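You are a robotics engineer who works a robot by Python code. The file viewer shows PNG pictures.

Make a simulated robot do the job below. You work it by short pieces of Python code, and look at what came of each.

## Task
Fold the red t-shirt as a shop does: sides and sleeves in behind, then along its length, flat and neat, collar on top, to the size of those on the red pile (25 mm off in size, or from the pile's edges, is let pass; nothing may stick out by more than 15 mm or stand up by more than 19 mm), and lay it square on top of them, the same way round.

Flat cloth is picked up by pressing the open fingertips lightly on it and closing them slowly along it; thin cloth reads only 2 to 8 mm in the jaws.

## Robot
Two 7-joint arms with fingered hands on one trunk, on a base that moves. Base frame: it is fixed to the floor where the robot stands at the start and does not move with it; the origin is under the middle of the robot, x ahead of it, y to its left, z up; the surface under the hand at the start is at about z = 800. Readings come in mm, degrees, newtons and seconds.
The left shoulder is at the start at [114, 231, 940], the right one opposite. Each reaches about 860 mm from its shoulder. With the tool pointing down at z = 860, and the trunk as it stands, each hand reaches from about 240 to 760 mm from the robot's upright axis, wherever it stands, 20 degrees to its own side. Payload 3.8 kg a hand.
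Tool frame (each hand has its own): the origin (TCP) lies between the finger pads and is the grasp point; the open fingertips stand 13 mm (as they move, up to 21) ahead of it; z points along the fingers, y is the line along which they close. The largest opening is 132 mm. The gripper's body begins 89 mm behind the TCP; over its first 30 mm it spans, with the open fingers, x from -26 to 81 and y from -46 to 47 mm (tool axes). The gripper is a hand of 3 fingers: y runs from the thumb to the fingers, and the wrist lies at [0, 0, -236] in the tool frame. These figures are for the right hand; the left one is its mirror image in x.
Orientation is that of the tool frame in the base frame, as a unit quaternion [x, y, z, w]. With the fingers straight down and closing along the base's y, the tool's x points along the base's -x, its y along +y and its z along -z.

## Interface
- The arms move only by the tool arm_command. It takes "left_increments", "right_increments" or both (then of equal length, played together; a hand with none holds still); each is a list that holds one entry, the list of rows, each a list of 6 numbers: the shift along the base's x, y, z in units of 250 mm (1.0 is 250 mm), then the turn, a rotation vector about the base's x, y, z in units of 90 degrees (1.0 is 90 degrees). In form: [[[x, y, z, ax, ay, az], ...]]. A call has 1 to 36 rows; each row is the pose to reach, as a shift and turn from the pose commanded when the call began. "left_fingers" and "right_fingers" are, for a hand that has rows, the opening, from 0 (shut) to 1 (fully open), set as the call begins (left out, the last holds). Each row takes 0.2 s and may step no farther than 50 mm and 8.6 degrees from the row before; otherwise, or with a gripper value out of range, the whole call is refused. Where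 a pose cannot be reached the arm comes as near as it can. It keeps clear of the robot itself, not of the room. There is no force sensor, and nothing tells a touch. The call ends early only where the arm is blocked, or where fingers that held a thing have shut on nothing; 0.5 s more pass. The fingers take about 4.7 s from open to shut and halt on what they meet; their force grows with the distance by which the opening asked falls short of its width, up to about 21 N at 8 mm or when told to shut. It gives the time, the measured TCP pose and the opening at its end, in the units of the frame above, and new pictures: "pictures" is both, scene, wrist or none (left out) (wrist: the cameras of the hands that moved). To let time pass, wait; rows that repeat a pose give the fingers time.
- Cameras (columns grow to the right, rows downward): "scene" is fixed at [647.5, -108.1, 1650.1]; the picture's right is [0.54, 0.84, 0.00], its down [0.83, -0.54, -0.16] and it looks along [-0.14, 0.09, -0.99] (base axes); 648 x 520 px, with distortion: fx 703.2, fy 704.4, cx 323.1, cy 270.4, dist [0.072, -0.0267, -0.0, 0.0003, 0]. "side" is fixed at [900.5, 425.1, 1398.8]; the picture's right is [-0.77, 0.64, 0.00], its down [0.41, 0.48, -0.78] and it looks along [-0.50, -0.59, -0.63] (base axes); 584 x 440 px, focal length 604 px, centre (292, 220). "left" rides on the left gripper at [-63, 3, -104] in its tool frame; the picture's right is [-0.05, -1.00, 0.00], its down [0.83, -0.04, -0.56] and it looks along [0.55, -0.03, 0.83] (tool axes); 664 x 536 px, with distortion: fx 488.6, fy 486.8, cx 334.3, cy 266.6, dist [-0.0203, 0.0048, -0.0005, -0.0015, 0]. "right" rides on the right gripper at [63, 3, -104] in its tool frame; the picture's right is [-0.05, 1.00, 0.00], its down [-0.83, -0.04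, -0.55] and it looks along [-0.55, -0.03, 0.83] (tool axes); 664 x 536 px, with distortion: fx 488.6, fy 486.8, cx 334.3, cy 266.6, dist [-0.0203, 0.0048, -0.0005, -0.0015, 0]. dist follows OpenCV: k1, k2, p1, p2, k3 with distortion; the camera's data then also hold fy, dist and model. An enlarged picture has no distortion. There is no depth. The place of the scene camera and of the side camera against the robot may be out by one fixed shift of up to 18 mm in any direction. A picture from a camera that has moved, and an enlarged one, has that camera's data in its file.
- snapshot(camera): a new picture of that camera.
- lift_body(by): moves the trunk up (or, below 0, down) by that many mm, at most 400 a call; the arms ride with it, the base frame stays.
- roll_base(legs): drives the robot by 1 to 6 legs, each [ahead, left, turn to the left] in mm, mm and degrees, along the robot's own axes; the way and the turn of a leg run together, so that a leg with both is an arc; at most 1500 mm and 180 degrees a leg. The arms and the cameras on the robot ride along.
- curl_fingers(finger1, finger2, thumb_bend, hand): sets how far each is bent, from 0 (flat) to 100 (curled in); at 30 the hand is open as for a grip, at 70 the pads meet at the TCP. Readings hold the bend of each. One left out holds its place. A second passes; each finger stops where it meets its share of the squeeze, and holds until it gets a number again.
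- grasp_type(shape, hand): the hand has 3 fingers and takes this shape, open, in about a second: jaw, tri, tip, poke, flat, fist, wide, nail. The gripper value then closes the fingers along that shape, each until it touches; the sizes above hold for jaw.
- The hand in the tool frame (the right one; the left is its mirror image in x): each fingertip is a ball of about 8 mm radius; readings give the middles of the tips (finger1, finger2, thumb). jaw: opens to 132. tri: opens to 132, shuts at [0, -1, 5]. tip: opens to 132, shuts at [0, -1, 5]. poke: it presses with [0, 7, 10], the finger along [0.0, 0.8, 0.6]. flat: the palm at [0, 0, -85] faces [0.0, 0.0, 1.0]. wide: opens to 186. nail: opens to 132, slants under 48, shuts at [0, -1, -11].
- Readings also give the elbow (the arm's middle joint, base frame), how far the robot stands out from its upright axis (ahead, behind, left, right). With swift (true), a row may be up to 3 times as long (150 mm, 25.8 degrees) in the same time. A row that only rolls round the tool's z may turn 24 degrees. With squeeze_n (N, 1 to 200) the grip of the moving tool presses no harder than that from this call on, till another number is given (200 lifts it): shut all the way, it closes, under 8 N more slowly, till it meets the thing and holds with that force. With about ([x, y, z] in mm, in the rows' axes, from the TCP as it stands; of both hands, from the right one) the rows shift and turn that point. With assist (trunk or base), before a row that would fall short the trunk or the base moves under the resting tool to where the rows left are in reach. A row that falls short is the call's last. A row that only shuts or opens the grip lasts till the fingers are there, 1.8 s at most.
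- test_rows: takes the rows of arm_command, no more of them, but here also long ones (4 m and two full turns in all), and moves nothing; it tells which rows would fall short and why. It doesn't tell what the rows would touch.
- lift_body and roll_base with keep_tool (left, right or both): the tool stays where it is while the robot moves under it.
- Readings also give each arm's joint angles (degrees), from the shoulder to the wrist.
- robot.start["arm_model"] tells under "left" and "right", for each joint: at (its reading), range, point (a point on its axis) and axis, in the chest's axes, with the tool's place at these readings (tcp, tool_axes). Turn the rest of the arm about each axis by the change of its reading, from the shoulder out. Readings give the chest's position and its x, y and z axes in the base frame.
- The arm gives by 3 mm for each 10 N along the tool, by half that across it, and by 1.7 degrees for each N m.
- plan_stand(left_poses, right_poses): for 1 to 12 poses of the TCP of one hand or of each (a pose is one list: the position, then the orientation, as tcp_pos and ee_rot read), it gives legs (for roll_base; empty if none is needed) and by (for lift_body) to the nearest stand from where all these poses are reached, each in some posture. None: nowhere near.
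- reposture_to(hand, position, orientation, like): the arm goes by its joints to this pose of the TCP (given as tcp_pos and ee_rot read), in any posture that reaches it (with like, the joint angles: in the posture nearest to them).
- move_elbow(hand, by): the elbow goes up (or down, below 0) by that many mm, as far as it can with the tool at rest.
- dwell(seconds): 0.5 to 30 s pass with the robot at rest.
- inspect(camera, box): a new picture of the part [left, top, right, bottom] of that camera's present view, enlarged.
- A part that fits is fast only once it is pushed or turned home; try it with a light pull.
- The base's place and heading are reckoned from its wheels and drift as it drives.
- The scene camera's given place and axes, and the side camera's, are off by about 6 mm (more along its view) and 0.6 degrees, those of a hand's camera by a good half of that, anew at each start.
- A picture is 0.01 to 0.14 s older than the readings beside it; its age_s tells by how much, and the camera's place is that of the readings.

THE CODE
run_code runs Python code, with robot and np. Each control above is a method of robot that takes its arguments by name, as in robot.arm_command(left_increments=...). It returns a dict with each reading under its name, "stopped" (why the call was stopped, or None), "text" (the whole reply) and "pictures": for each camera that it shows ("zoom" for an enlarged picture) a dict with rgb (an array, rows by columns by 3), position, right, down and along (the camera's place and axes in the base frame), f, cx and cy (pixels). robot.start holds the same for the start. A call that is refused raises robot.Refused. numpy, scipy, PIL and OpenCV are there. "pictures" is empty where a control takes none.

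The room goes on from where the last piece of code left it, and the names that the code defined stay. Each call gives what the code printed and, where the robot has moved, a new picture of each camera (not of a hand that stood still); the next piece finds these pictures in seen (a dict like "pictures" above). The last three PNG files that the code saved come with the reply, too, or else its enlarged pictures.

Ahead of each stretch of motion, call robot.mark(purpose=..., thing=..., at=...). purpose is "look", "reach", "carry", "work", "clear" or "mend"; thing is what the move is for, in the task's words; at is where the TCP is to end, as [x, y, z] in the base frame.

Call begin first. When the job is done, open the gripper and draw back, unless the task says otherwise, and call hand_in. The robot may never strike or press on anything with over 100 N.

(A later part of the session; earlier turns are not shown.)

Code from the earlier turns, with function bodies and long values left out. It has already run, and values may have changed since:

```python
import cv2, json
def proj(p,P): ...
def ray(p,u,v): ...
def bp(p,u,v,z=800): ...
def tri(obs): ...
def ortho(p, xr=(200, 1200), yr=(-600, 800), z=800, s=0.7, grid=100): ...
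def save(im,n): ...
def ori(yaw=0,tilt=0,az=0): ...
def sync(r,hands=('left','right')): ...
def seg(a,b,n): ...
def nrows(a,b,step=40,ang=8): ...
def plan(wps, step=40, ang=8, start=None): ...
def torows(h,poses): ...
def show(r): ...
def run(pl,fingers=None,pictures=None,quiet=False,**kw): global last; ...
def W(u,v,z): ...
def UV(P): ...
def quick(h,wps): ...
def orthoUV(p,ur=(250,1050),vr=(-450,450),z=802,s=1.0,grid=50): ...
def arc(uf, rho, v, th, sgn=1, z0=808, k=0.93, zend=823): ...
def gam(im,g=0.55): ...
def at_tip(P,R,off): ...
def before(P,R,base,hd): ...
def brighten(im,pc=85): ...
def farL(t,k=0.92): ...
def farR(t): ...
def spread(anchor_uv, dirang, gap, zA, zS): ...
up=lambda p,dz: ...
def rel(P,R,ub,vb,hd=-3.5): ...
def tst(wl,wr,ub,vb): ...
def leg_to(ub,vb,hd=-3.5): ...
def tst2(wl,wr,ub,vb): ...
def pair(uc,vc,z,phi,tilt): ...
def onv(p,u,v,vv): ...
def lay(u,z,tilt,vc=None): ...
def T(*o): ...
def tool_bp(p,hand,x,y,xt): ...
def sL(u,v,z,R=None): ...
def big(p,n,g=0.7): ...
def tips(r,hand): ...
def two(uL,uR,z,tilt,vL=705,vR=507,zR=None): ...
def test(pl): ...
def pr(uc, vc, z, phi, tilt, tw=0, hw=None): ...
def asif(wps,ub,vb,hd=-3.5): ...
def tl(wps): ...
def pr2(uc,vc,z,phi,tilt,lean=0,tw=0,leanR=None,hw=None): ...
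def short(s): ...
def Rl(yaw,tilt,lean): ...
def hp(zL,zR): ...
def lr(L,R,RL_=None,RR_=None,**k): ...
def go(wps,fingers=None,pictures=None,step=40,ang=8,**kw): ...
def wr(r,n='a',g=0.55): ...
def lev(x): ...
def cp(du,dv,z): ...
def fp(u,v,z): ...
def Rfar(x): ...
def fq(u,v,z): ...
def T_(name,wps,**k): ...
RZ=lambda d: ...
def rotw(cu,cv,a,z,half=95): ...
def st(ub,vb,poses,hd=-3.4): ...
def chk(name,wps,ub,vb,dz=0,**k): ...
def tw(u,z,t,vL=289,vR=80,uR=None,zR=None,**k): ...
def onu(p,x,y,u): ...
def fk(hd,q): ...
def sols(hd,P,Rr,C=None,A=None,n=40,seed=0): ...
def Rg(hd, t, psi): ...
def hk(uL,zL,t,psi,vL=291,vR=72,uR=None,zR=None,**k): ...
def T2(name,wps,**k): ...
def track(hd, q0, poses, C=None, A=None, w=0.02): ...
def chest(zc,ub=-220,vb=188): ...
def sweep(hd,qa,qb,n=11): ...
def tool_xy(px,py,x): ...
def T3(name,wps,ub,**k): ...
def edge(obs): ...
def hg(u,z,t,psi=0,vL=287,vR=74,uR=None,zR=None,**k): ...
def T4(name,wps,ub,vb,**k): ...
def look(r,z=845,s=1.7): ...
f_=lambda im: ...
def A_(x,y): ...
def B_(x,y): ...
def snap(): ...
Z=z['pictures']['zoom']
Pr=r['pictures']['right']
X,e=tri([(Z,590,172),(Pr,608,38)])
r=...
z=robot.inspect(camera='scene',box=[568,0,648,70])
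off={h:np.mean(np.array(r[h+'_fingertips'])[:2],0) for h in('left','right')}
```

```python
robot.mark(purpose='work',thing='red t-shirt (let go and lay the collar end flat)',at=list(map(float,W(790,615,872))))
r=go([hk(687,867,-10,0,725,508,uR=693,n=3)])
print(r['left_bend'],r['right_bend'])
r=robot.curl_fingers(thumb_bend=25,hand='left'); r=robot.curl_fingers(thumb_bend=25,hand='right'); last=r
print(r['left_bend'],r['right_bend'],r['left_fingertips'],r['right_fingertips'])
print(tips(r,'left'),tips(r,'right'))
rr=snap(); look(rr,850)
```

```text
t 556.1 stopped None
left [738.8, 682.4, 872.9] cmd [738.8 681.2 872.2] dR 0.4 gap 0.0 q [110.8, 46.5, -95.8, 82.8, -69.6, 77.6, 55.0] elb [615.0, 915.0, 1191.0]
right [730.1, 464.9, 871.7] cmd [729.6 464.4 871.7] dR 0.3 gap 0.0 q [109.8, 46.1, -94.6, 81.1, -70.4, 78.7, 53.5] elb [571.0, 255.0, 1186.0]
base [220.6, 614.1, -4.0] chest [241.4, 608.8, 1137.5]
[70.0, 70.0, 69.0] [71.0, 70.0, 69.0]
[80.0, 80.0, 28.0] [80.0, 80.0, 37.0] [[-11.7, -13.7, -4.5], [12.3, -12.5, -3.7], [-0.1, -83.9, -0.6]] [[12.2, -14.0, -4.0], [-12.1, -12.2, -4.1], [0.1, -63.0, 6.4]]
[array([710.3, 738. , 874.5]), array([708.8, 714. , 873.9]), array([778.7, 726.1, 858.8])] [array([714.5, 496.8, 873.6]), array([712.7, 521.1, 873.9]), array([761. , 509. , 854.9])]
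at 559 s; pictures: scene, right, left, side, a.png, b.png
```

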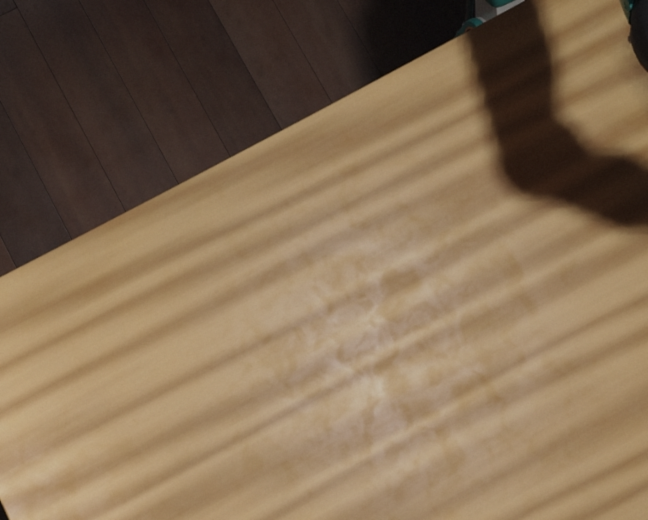

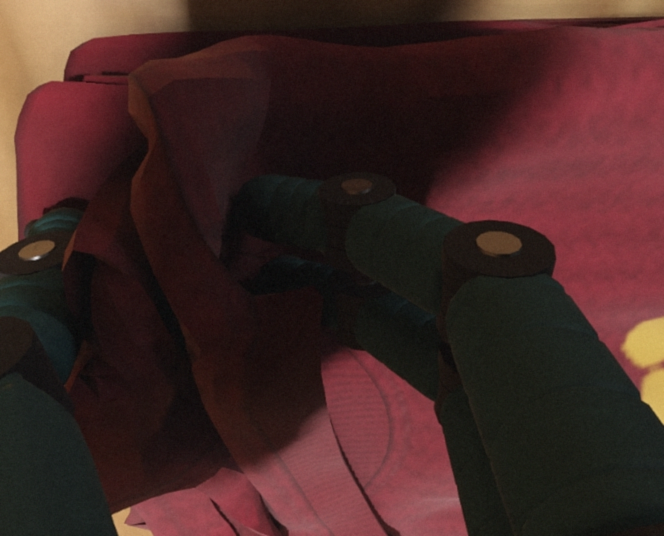

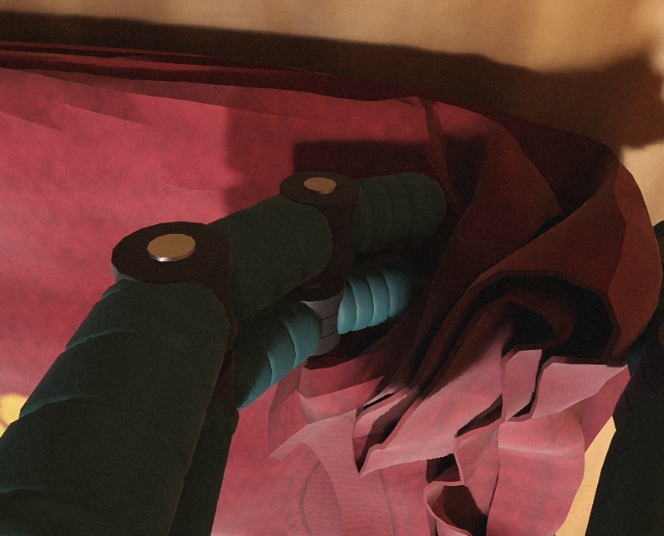

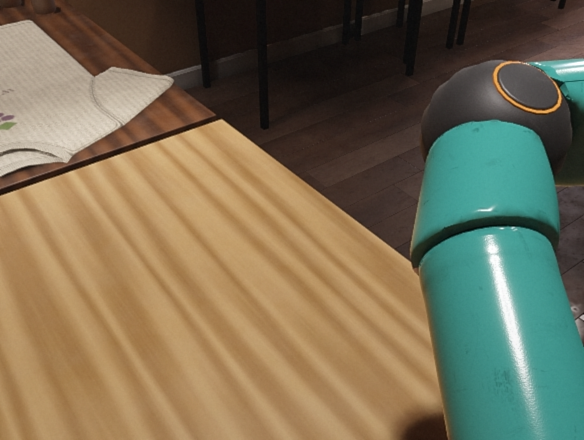

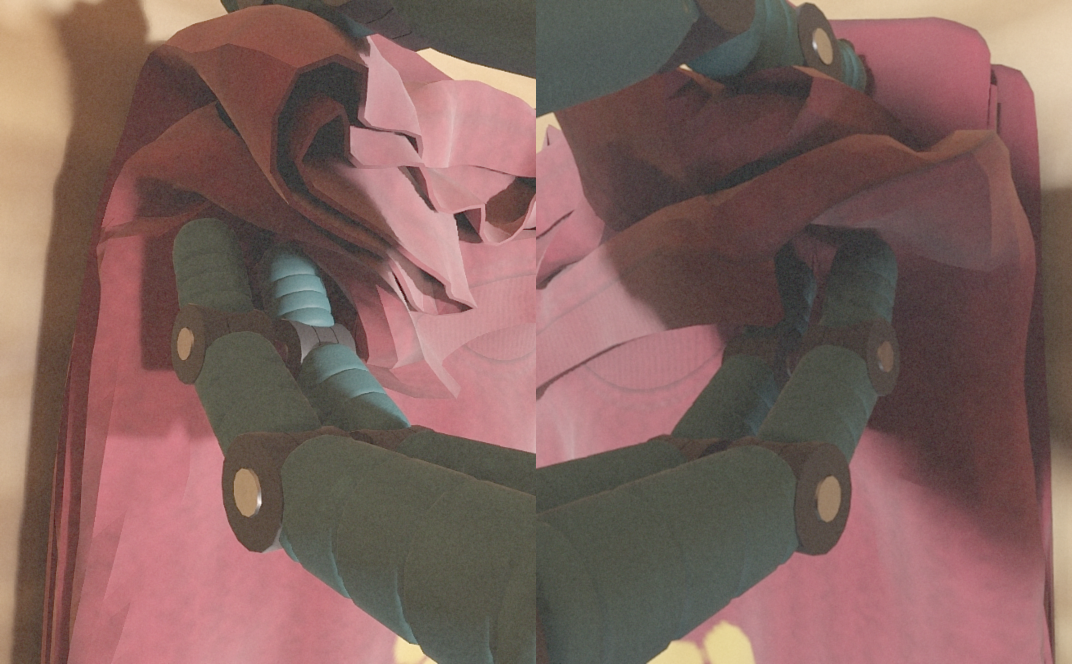

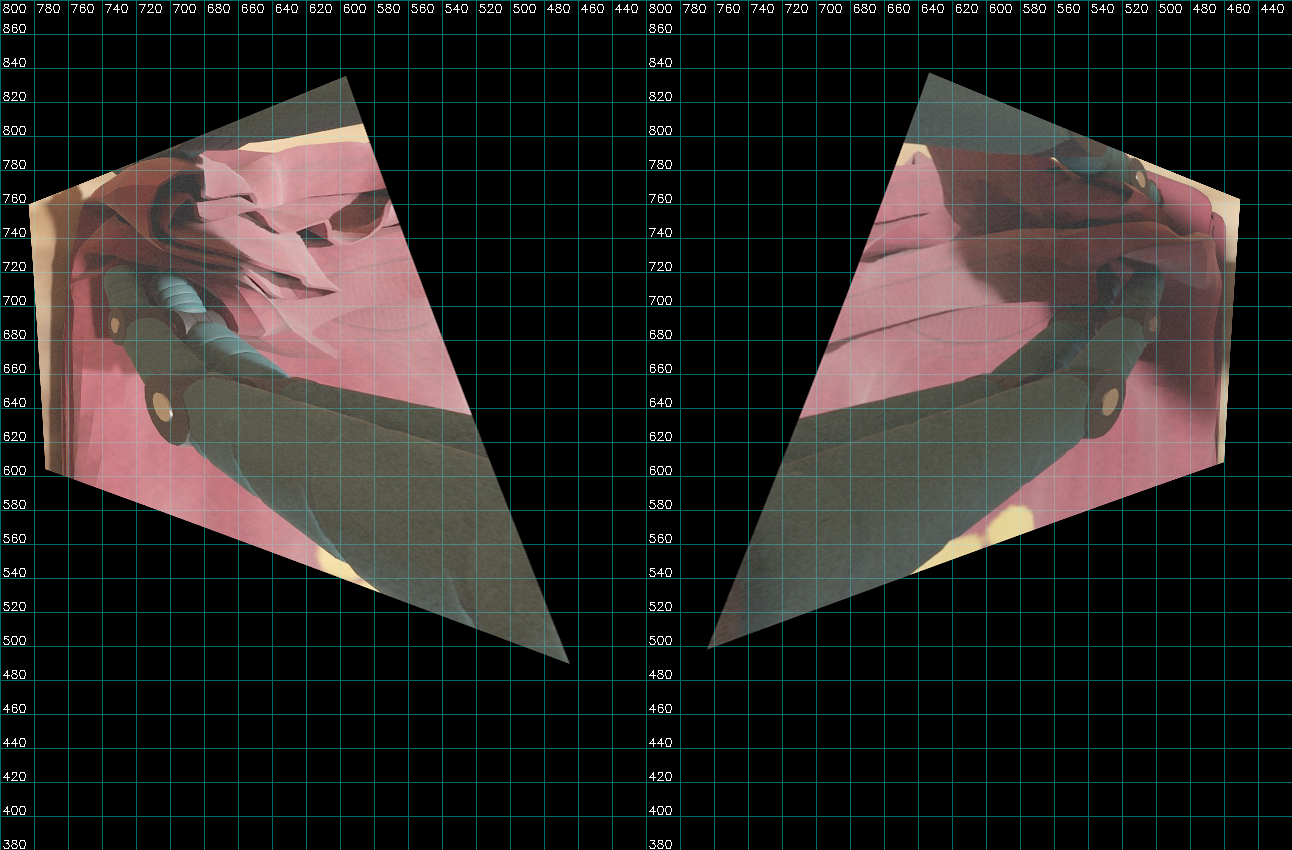

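```python
rr=snap()
P=rr['pictures']
save(cv2.resize(gam(np.rot90(P['left']['rgb'],1),0.55)[:480],None,fx=2.2,fy=2.2,interpolation=cv2.INTER_CUBIC),'a')
save(cv2.resize(gam(np.rot90(P['right']['rgb'],-1),0.45)[:480],None,fx=2.2,fy=2.2,interpolation=cv2.INTER_CUBIC),'b')
print(UV(P['left']['position']),UV(P['right']['position']))
r=robot.dwell(seconds=0.5) if False else None
```

```text
[711.6 789.5 974. ] [714.3 445.1 973.4]
at 561 s; pictures: a.png, b.png
```

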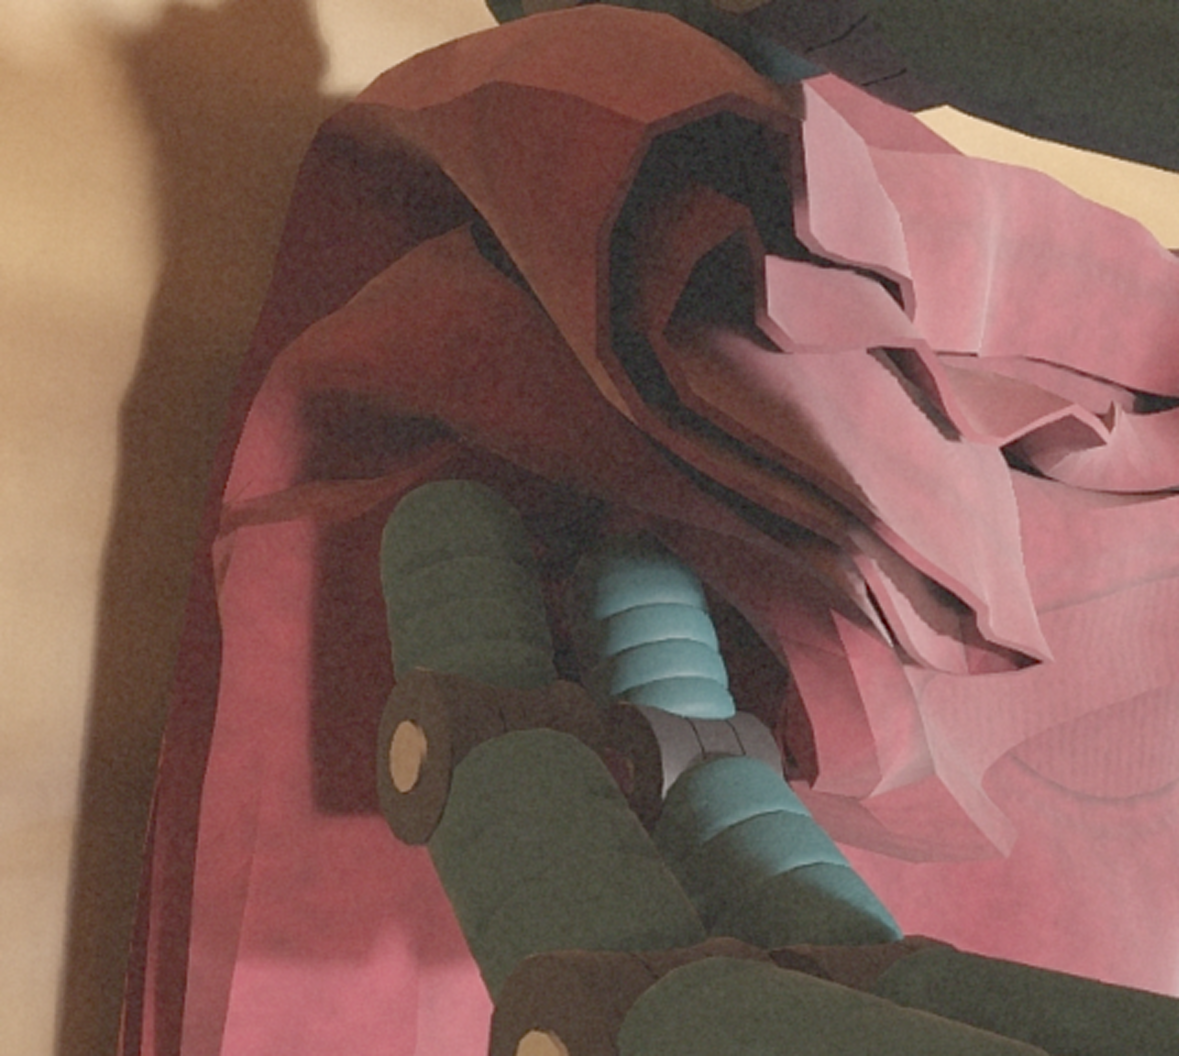

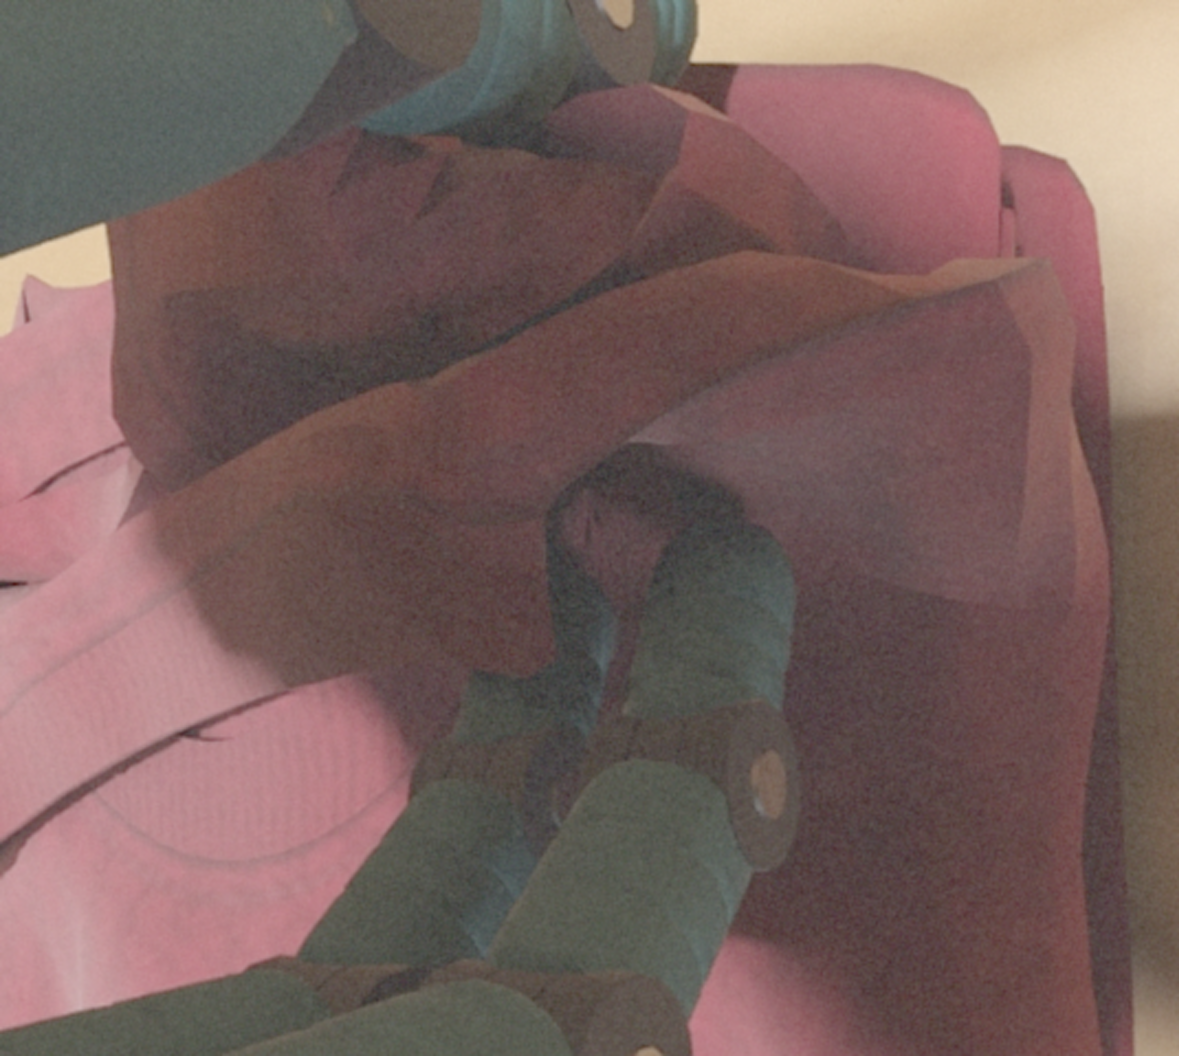

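```python
off={h:np.mean(np.array(last[h+'_fingertips'])[:2],0) for h in('left','right')}
wp=[hk(733,867,-5,4,708,524,n=2),hk(775,865,-4,8,690,536,n=2),hk(822,866,-2,8,688,536,n=2)]
T2('a',wp)
r=go(wp,pictures='wrist')
print(r['left_bend'],r['right_bend']);print(tips(r,'left'),tips(r,'right'))
look(r,850)
```

```text
a 6 | every row is in reach
t 562.5 stopped None
left [849.1, 638.0, 862.2] cmd [849.2 637.1 862.4] dR 0.3 gap 56.6 q [106.7, 33.0, -90.7, 50.9, -69.6, 74.9, 37.7] elb [626.0, 847.9, 1151.3]
right [840.4, 487.0, 862.4] cmd [840.  486.2 862.5] dR 0.3 gap 56.6 q [106.1, 34.2, -89.8, 51.5, -70.6, 75.3, 36.3] elb [589.0, 311.9, 1150.1]
base [220.7, 614.1, -4.0] chest [241.4, 608.7, 1137.5]
[80.0, 80.0, 28.0] [80.0, 80.0, 20.0]
[array([822.4, 700.9, 864.5]), array([821.3, 677. , 867.1]), array([892.4, 689. , 859.4])] [array([823.2, 524.8, 864.2]), array([821.5, 548.9, 867.7]), array([893.2, 537.4, 859.2])]
at 563 s; pictures: scene, right, left, side, a.png, b.png
```

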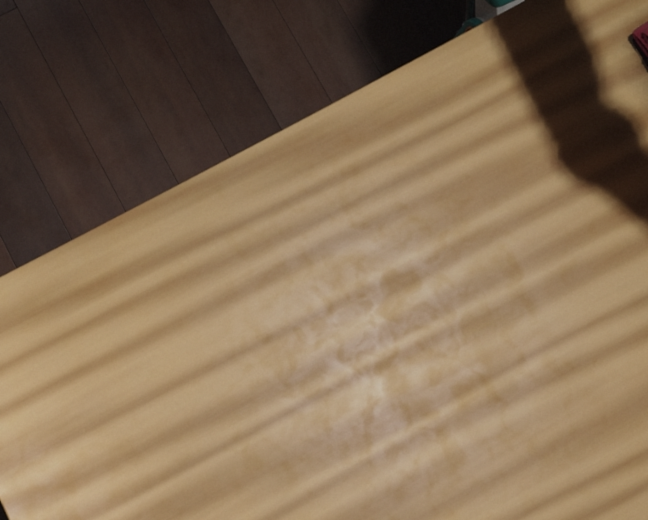

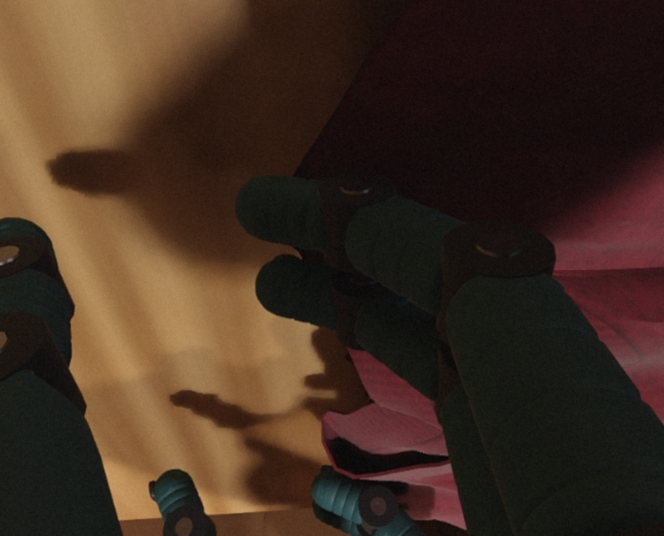

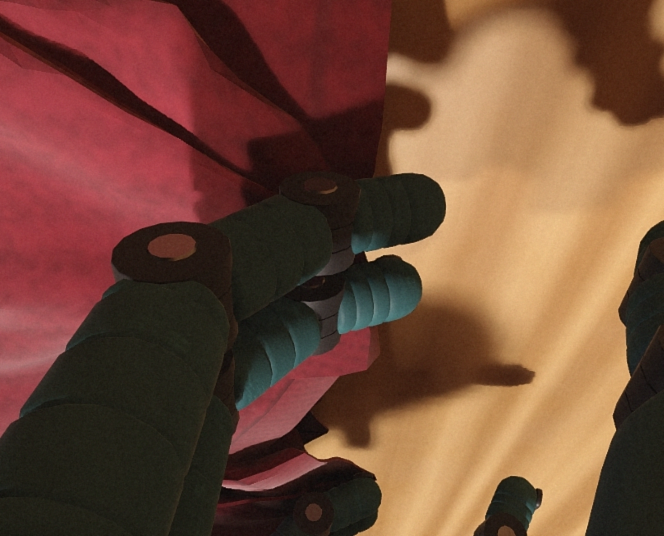

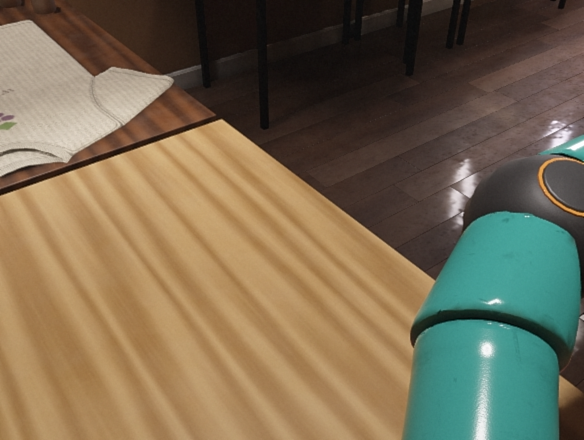

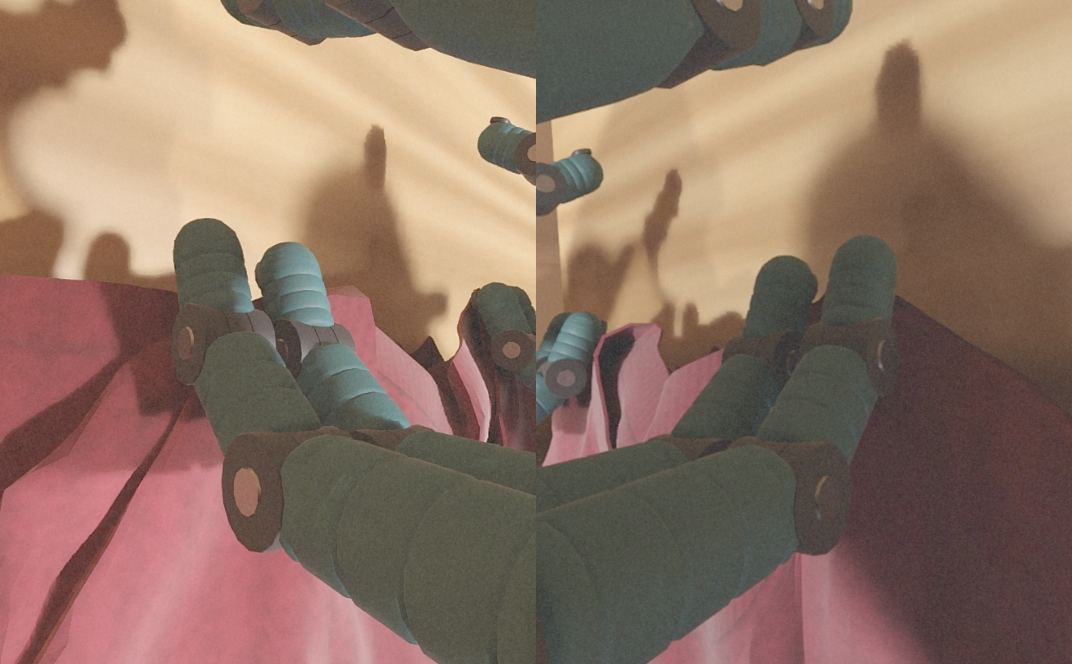

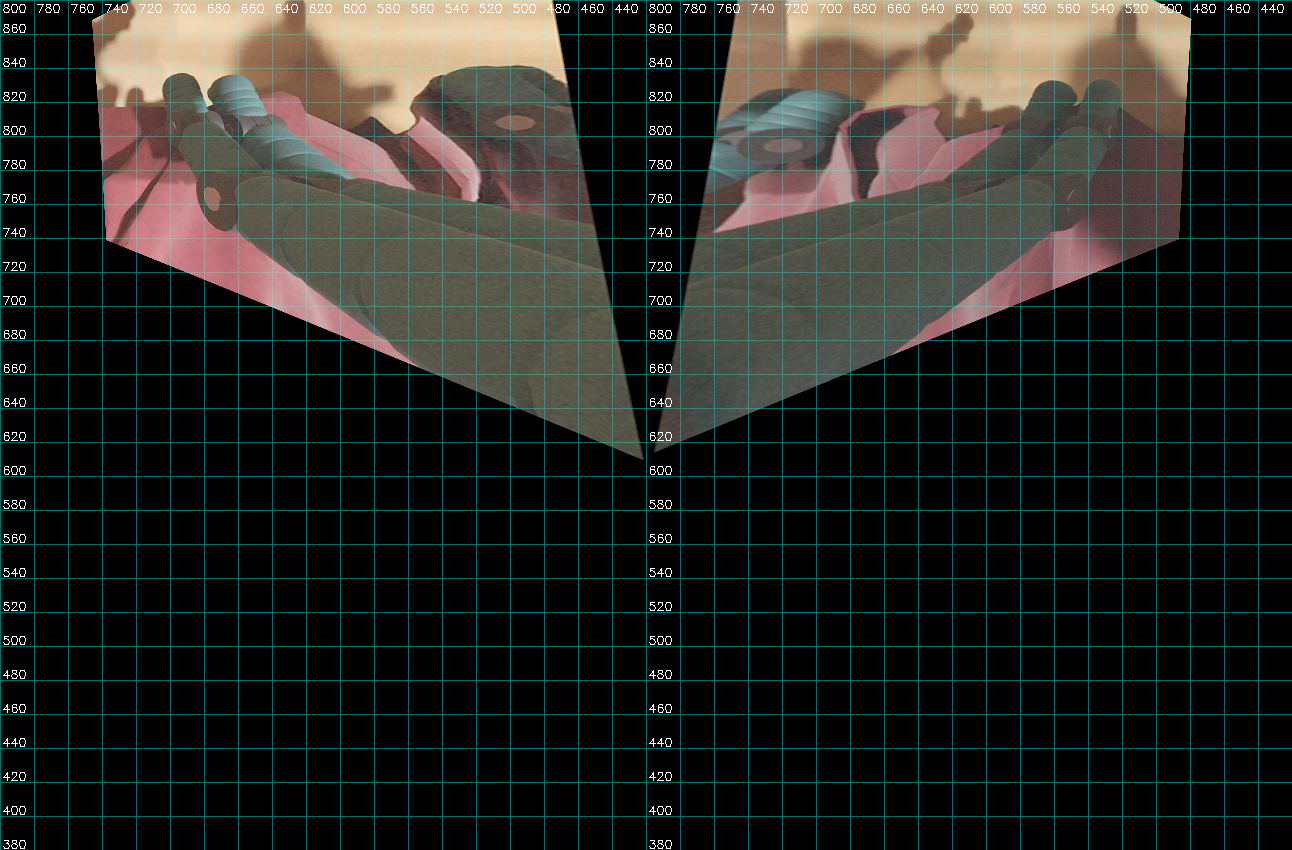

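```python
robot.mark(purpose='clear',thing='red t-shirt',at=list(map(float,W(630,750,1080))))
r=go([hg(800,915,0,6,692,532,n=2)])
r=go([hg(730,1000,0,0,720,500),hg(630,1075,0,-8,750,470)],fingers={'left':1,'right':1},pictures='both')
look(r,850)
z=robot.inspect(camera='scene',box=[568,0,648,70]); save(gam(z['pictures']['zoom']['rgb'],0.6),'c')
```

```text
t 563.7 stopped None
left [841.1, 643.3, 919.9] cmd [840.8 642.4 920. ] dR 0.3 gap 56.6 q [112.5, 38.3, -90.7, 59.9, -70.4, 77.6, 43.4] elb [623.0, 867.0, 1190.8]
right [831.8, 482.3, 919.9] cmd [831.  481.6 920. ] dR 0.1 gap 55.5 q [112.8, 39.5, -91.8, 60.2, -69.5, 77.2, 41.4] elb [582.1, 295.0, 1193.1]
base [220.7, 614.1, -4.0] chest [241.9, 608.9, 1136.7]
t 565.8 stopped None
left [674.8, 710.3, 1079.9] cmd [ 674.6  709.4 1080. ] dR 0.1 gap 131.0 q [134.2, 59.6, -90.4, 102.6, -63.6, 94.6, 68.9] elb [557.9, 953.9, 1315.0]
right [657.8, 431.8, 1079.3] cmd [ 657.6  431.4 1080. ] dR 0.1 gap 131.3 q [134.2, 62.1, -91.3, 103.6, -64.2, 94.6, 66.3] elb [501.1, 210.9, 1313.9]
base [220.7, 614.1, -4.0] chest [242.4, 608.9, 1136.3]
at 566 s; pictures: scene, right, left, side, a.png, b.png, c.png
```

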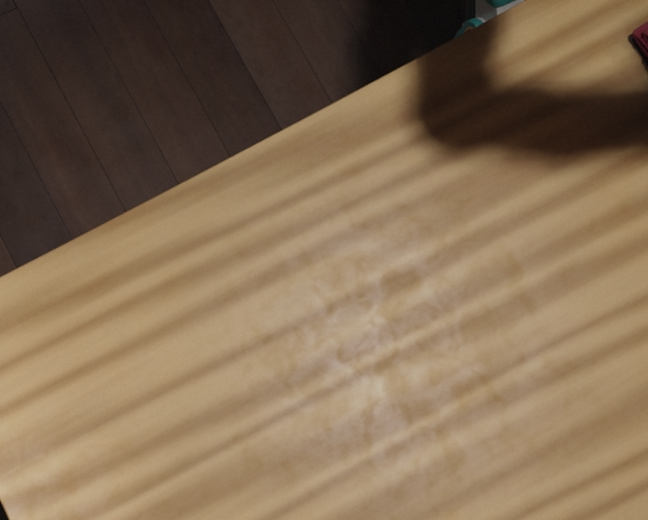

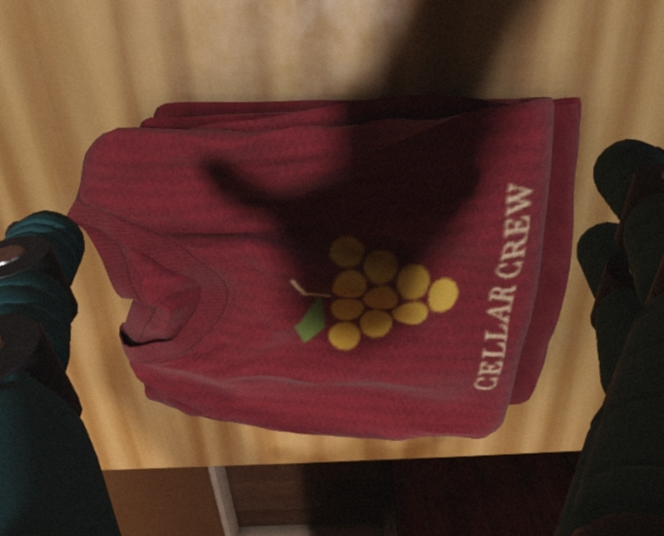

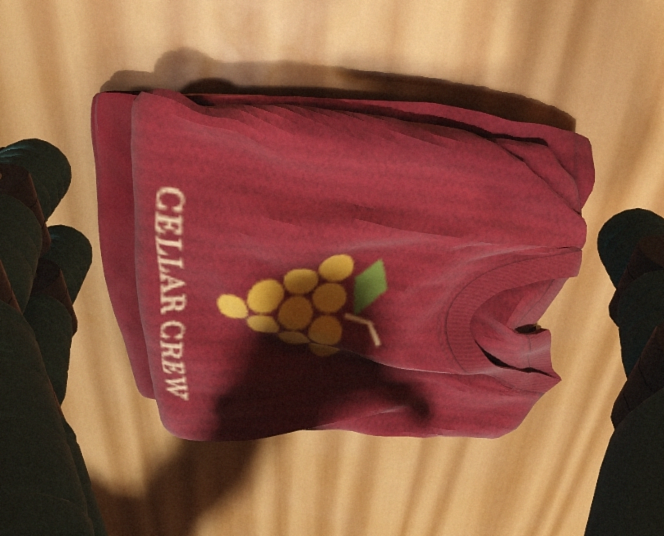

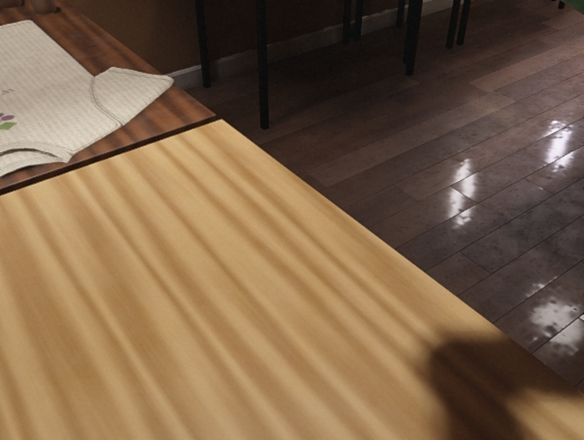

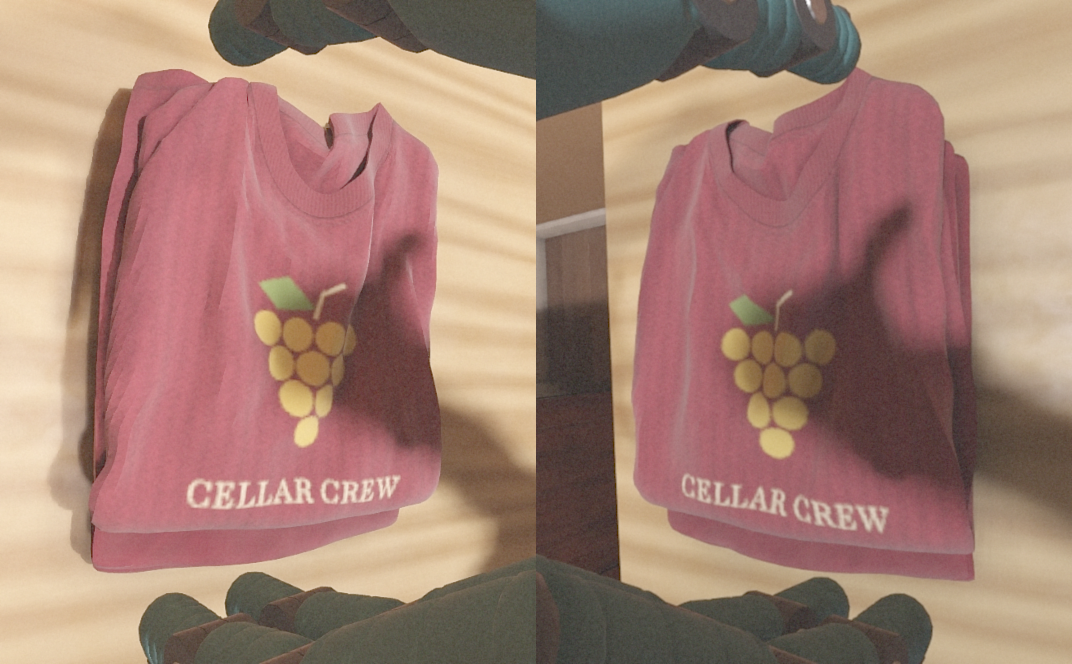

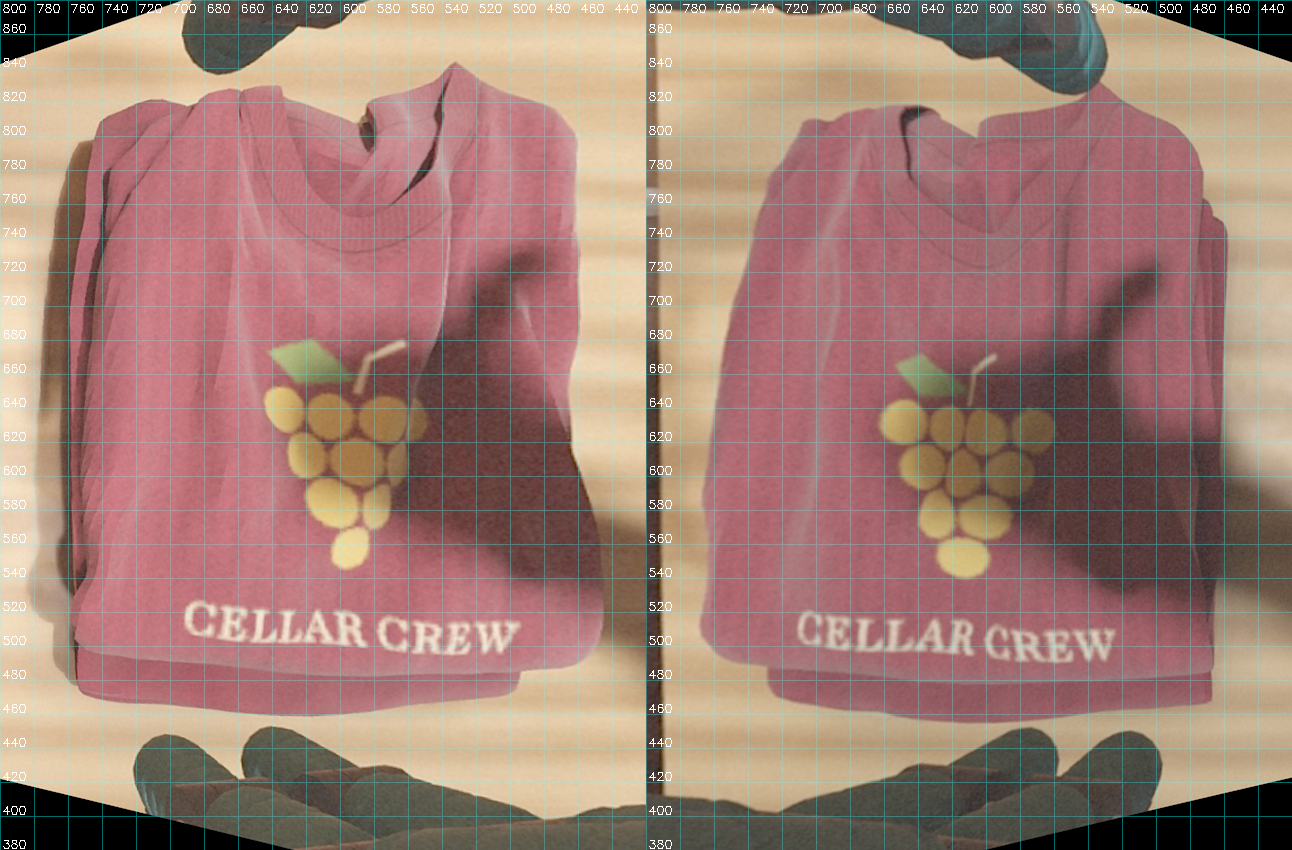

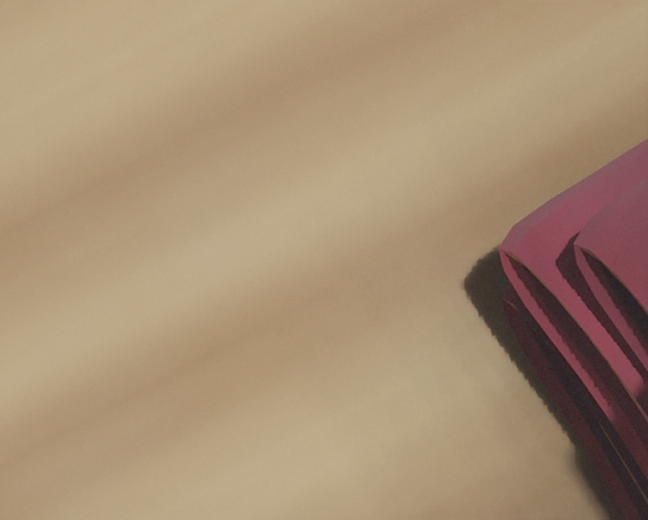

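```python
P0=r['pictures']
ZL=robot.inspect(camera='left',box=[70,40,620,484])['pictures']['zoom']
ZR=robot.inspect(camera='right',box=[50,40,600,484])['pictures']['zoom']
print(ZL['rgb'].shape,UV(ZL['position']),UV(ZR['position']))
tiles={}
for c,bs in {'left':[[80,70,350,288],[340,70,610,288],[80,240,350,458],[340,240,610,458]],'right':[[55,70,325,288],[320,70,590,288],[55,240,325,458],[320,240,590,458]]}.items():
    tiles[c]=[robot.inspect(camera=c,box=b)['pictures']['zoom'] for b in bs]
def mosaic(c,z,ur=(430,860),vr=(440,790),s=2.5,grid=0):
    acc=None
    for t in tiles[c]:
        im=orthoUV(t,ur=ur,vr=vr,z=z,s=s,grid=0).astype(np.float32)
        one=dict(t); one['rgb']=np.full_like(t['rgb'],255); m=orthoUV(one,ur=ur,vr=vr,z=z,s=s,grid=0)[...,0]>250
        m=cv2.erode(m.astype(np.uint8),np.ones((5,5),np.uint8)).astype(np.float32)
        acc=(im*m[...,None],m) if acc is None else (acc[0]+im*m[...,None],acc[1]+m)
    return (acc[0]/np.maximum(acc[1],1)[...,None]).astype(np.uint8)
def gridon(im,ur,vr,s,grid=20):
    im=np.ascontiguousarray(im);ov=im.copy();H,Wd=im.shape[:2]
    for x in range(int(np.ceil(ur[0]/grid))*grid,int(ur[1])+1,grid): cv2.line(ov,(0,int(round((ur[1]-x)*s))),(Wd,int(round((ur[1]-x)*s))),(0,255,255),1)
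    for y in range(int(np.ceil(vr[0]/grid))*grid,int(vr[1])+1,grid): cv2.line(ov,(int(round((vr[1]-y)*s)),0),(int(round((vr[1]-y)*s)),H),(0,255,255),1)
    im=cv2.addWeighted(im,0.85,ov,0.15,0)
    for x in range(int(np.ceil(ur[0]/grid))*grid,int(ur[1])+1,grid): cv2.putText(im,str(x),(2,int(round((ur[1]-x)*s))-2),0,0.45,(0,0,0),1)
    for y in range(int(np.ceil(vr[0]/grid))*grid,int(vr[1])+1,grid): cv2.putText(im,str(y),(int(round((vr[1]-y)*s))+2,12),0,0.45,(0,0,0),1)
    return im
for c,n in(('left','a'),('right','b')):
    save(gridon(gam(mosaic(c,858),0.6),(430,860),(440,790),2.5),n)
```

```text
(536, 664, 3) [ 628.2  798.9 1190.1] [ 627.   422.5 1189.5]
at 566 s; pictures: a.png, b.png
```

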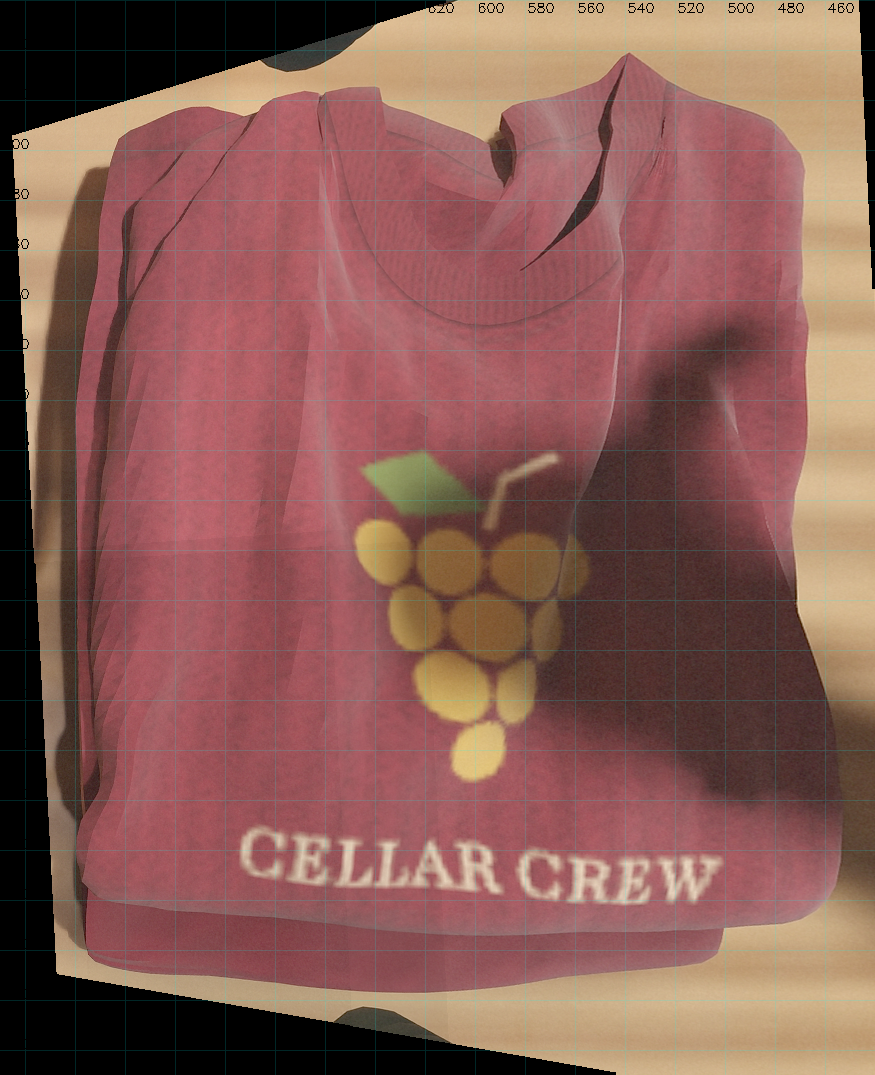

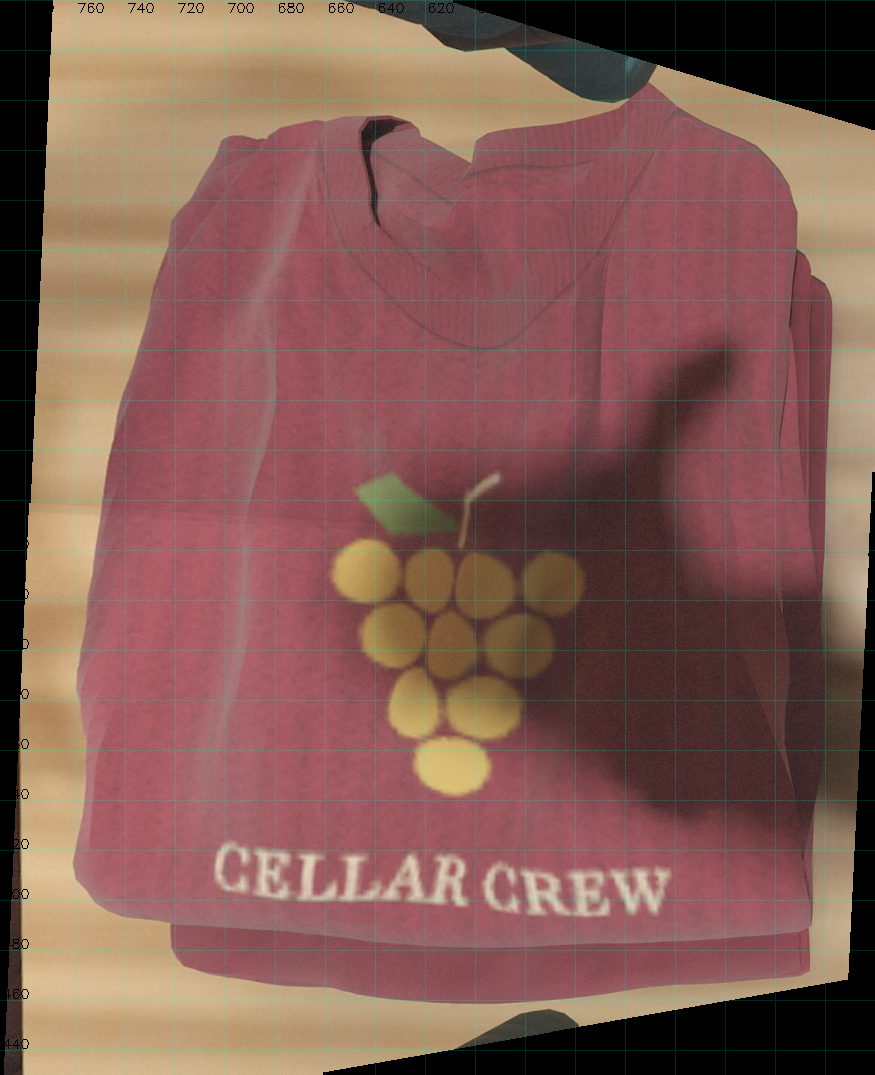

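```python
def hp(im,s1=1.5,s2=7):
    g=np.log(im.astype(np.float32).sum(2)+30)
    return cv2.GaussianBlur(g,(0,0),s1)-cv2.GaussianBlur(g,(0,0),s2)
UR=(430,860);VR=(440,790);S=2.0
# find u offset as function of u using text/grapes
def pair(z): return mosaic('left',z,UR,VR,S),mosaic('right',z,UR,VR,S)
A,B=pair(866); a,b=hp(A),hp(B)
def patchmatch(a,b,u,v,w=18,du=16,dv=30):
    y=int((UR[1]-u)*S);x=int((VR[1]-v)*S);w=int(w*S);du=int(du*S);dv=int(dv*S)
    t=b[y-w:y+w,x-w:x+w];sr=a[y-w-du:y+w+du,x-w-dv:x+w+dv]
    m=cv2.matchTemplate(sr,t,cv2.TM_CCOEFF_NORMED);j=np.unravel_index(m.argmax(),m.shape)
    return -(j[0]-du)/S,-(j[1]-dv)/S,m.max()
for u,v in [(510,685),(508,660),(505,630),(503,590),(500,560),(500,535),(555,605),(580,615),(600,630),(630,640),(625,600),(625,570),(660,625),(665,595),(725,600),(740,640),(740,570),(780,660),(790,545)]:
    d=patchmatch(a,b,u,v,w=14); print(u,v,'du %.1f dv %.1f ncc %.2f'%d,'z %.1f'%(866-d[1]/1.16))
```

```text
510 685 du 3.5 dv -23.0 ncc 0.62 z 885.8
508 660 du 5.5 dv -6.0 ncc 0.90 z 871.2
505 630 du 5.0 dv -2.5 ncc 0.61 z 868.2
503 590 du 5.5 dv -4.5 ncc 0.62 z 869.9
500 560 du 5.0 dv -9.0 ncc 0.70 z 873.8
500 535 du 5.5 dv -8.0 ncc 0.77 z 872.9
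555 605 du 5.0 dv -4.5 ncc 0.41 z 869.9
580 615 du 6.0 dv -10.0 ncc 0.72 z 874.6
600 630 du 7.0 dv -0.5 ncc 0.78 z 866.4
630 640 du 4.0 dv -24.0 ncc 0.81 z 886.7
625 600 du 10.0 dv 25.0 ncc 0.71 z 844.4
625 570 du 8.0 dv 21.5 ncc 0.81 z 847.5
660 625 du 7.5 dv 5.5 ncc 0.62 z 861.3
665 595 du 4.5 dv -3.0 ncc 0.74 z 868.6
725 600 du 8.5 dv 10.5 ncc 0.78 z 856.9
740 640 du -4.0 dv -1.5 ncc 0.48 z 867.3
740 570 du 16.0 dv 16.0 ncc 0.46 z 852.2
780 660 du 7.5 dv -6.0 ncc 0.34 z 871.2
790 545 du 0.0 dv 24.5 ncc 0.40 z 844.9
at 566 s; pictures: none, as the robot has not moved
```

```python
Z=z['pictures']['zoom']
a1=robot.inspect(camera='right',box=[490,70,600,159])['pictures']['zoom']
a2=robot.inspect(camera='left',box=[80,70,190,159])['pictures']['zoom']
a3=robot.inspect(camera='scene',box=[608,10,648,42])['pictures']['zoom']
save(gam(np.hstack([a2['rgb'],a1['rgb']]),0.5),'a'); save(gam(a3['rgb'],0.5),'b')
for zz in (826,838,850,860,870): print(zz,'pile',UV(bp(Z,499,252,zz)).round(1),UV(bp(P0['right'],580,98,zz)).round(1),'mine',UV(bp(Z,575,245,zz)).round(1),UV(bp(P0['right'],552,98,zz)).round(1))
```

```text
826 pile [463.6 475.5 826. ] [456.2 471.3 826. ] mine [468.8 487.2 826. ] [476.2 470.4 826. ]
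838 pile [466.4 467.6 838. ] [461.8 469.7 838. ] mine [471.5 479.1 838. ] [481.2 468.8 838. ]
850 pile [469.1 459.6 850. ] [467.4 468.  850. ] mine [474.1 471.  850. ] [486.1 467.2 850. ]
860 pile [471.4 453.  860. ] [472.1 466.7 860. ] mine [476.4 464.3 860. ] [490.3 465.9 860. ]
870 pile [473.7 446.4 870. ] [476.8 465.4 870. ] mine [478.6 457.6 870. ] [494.4 464.6 870. ]
at 566 s; pictures: a.png, b.png
```

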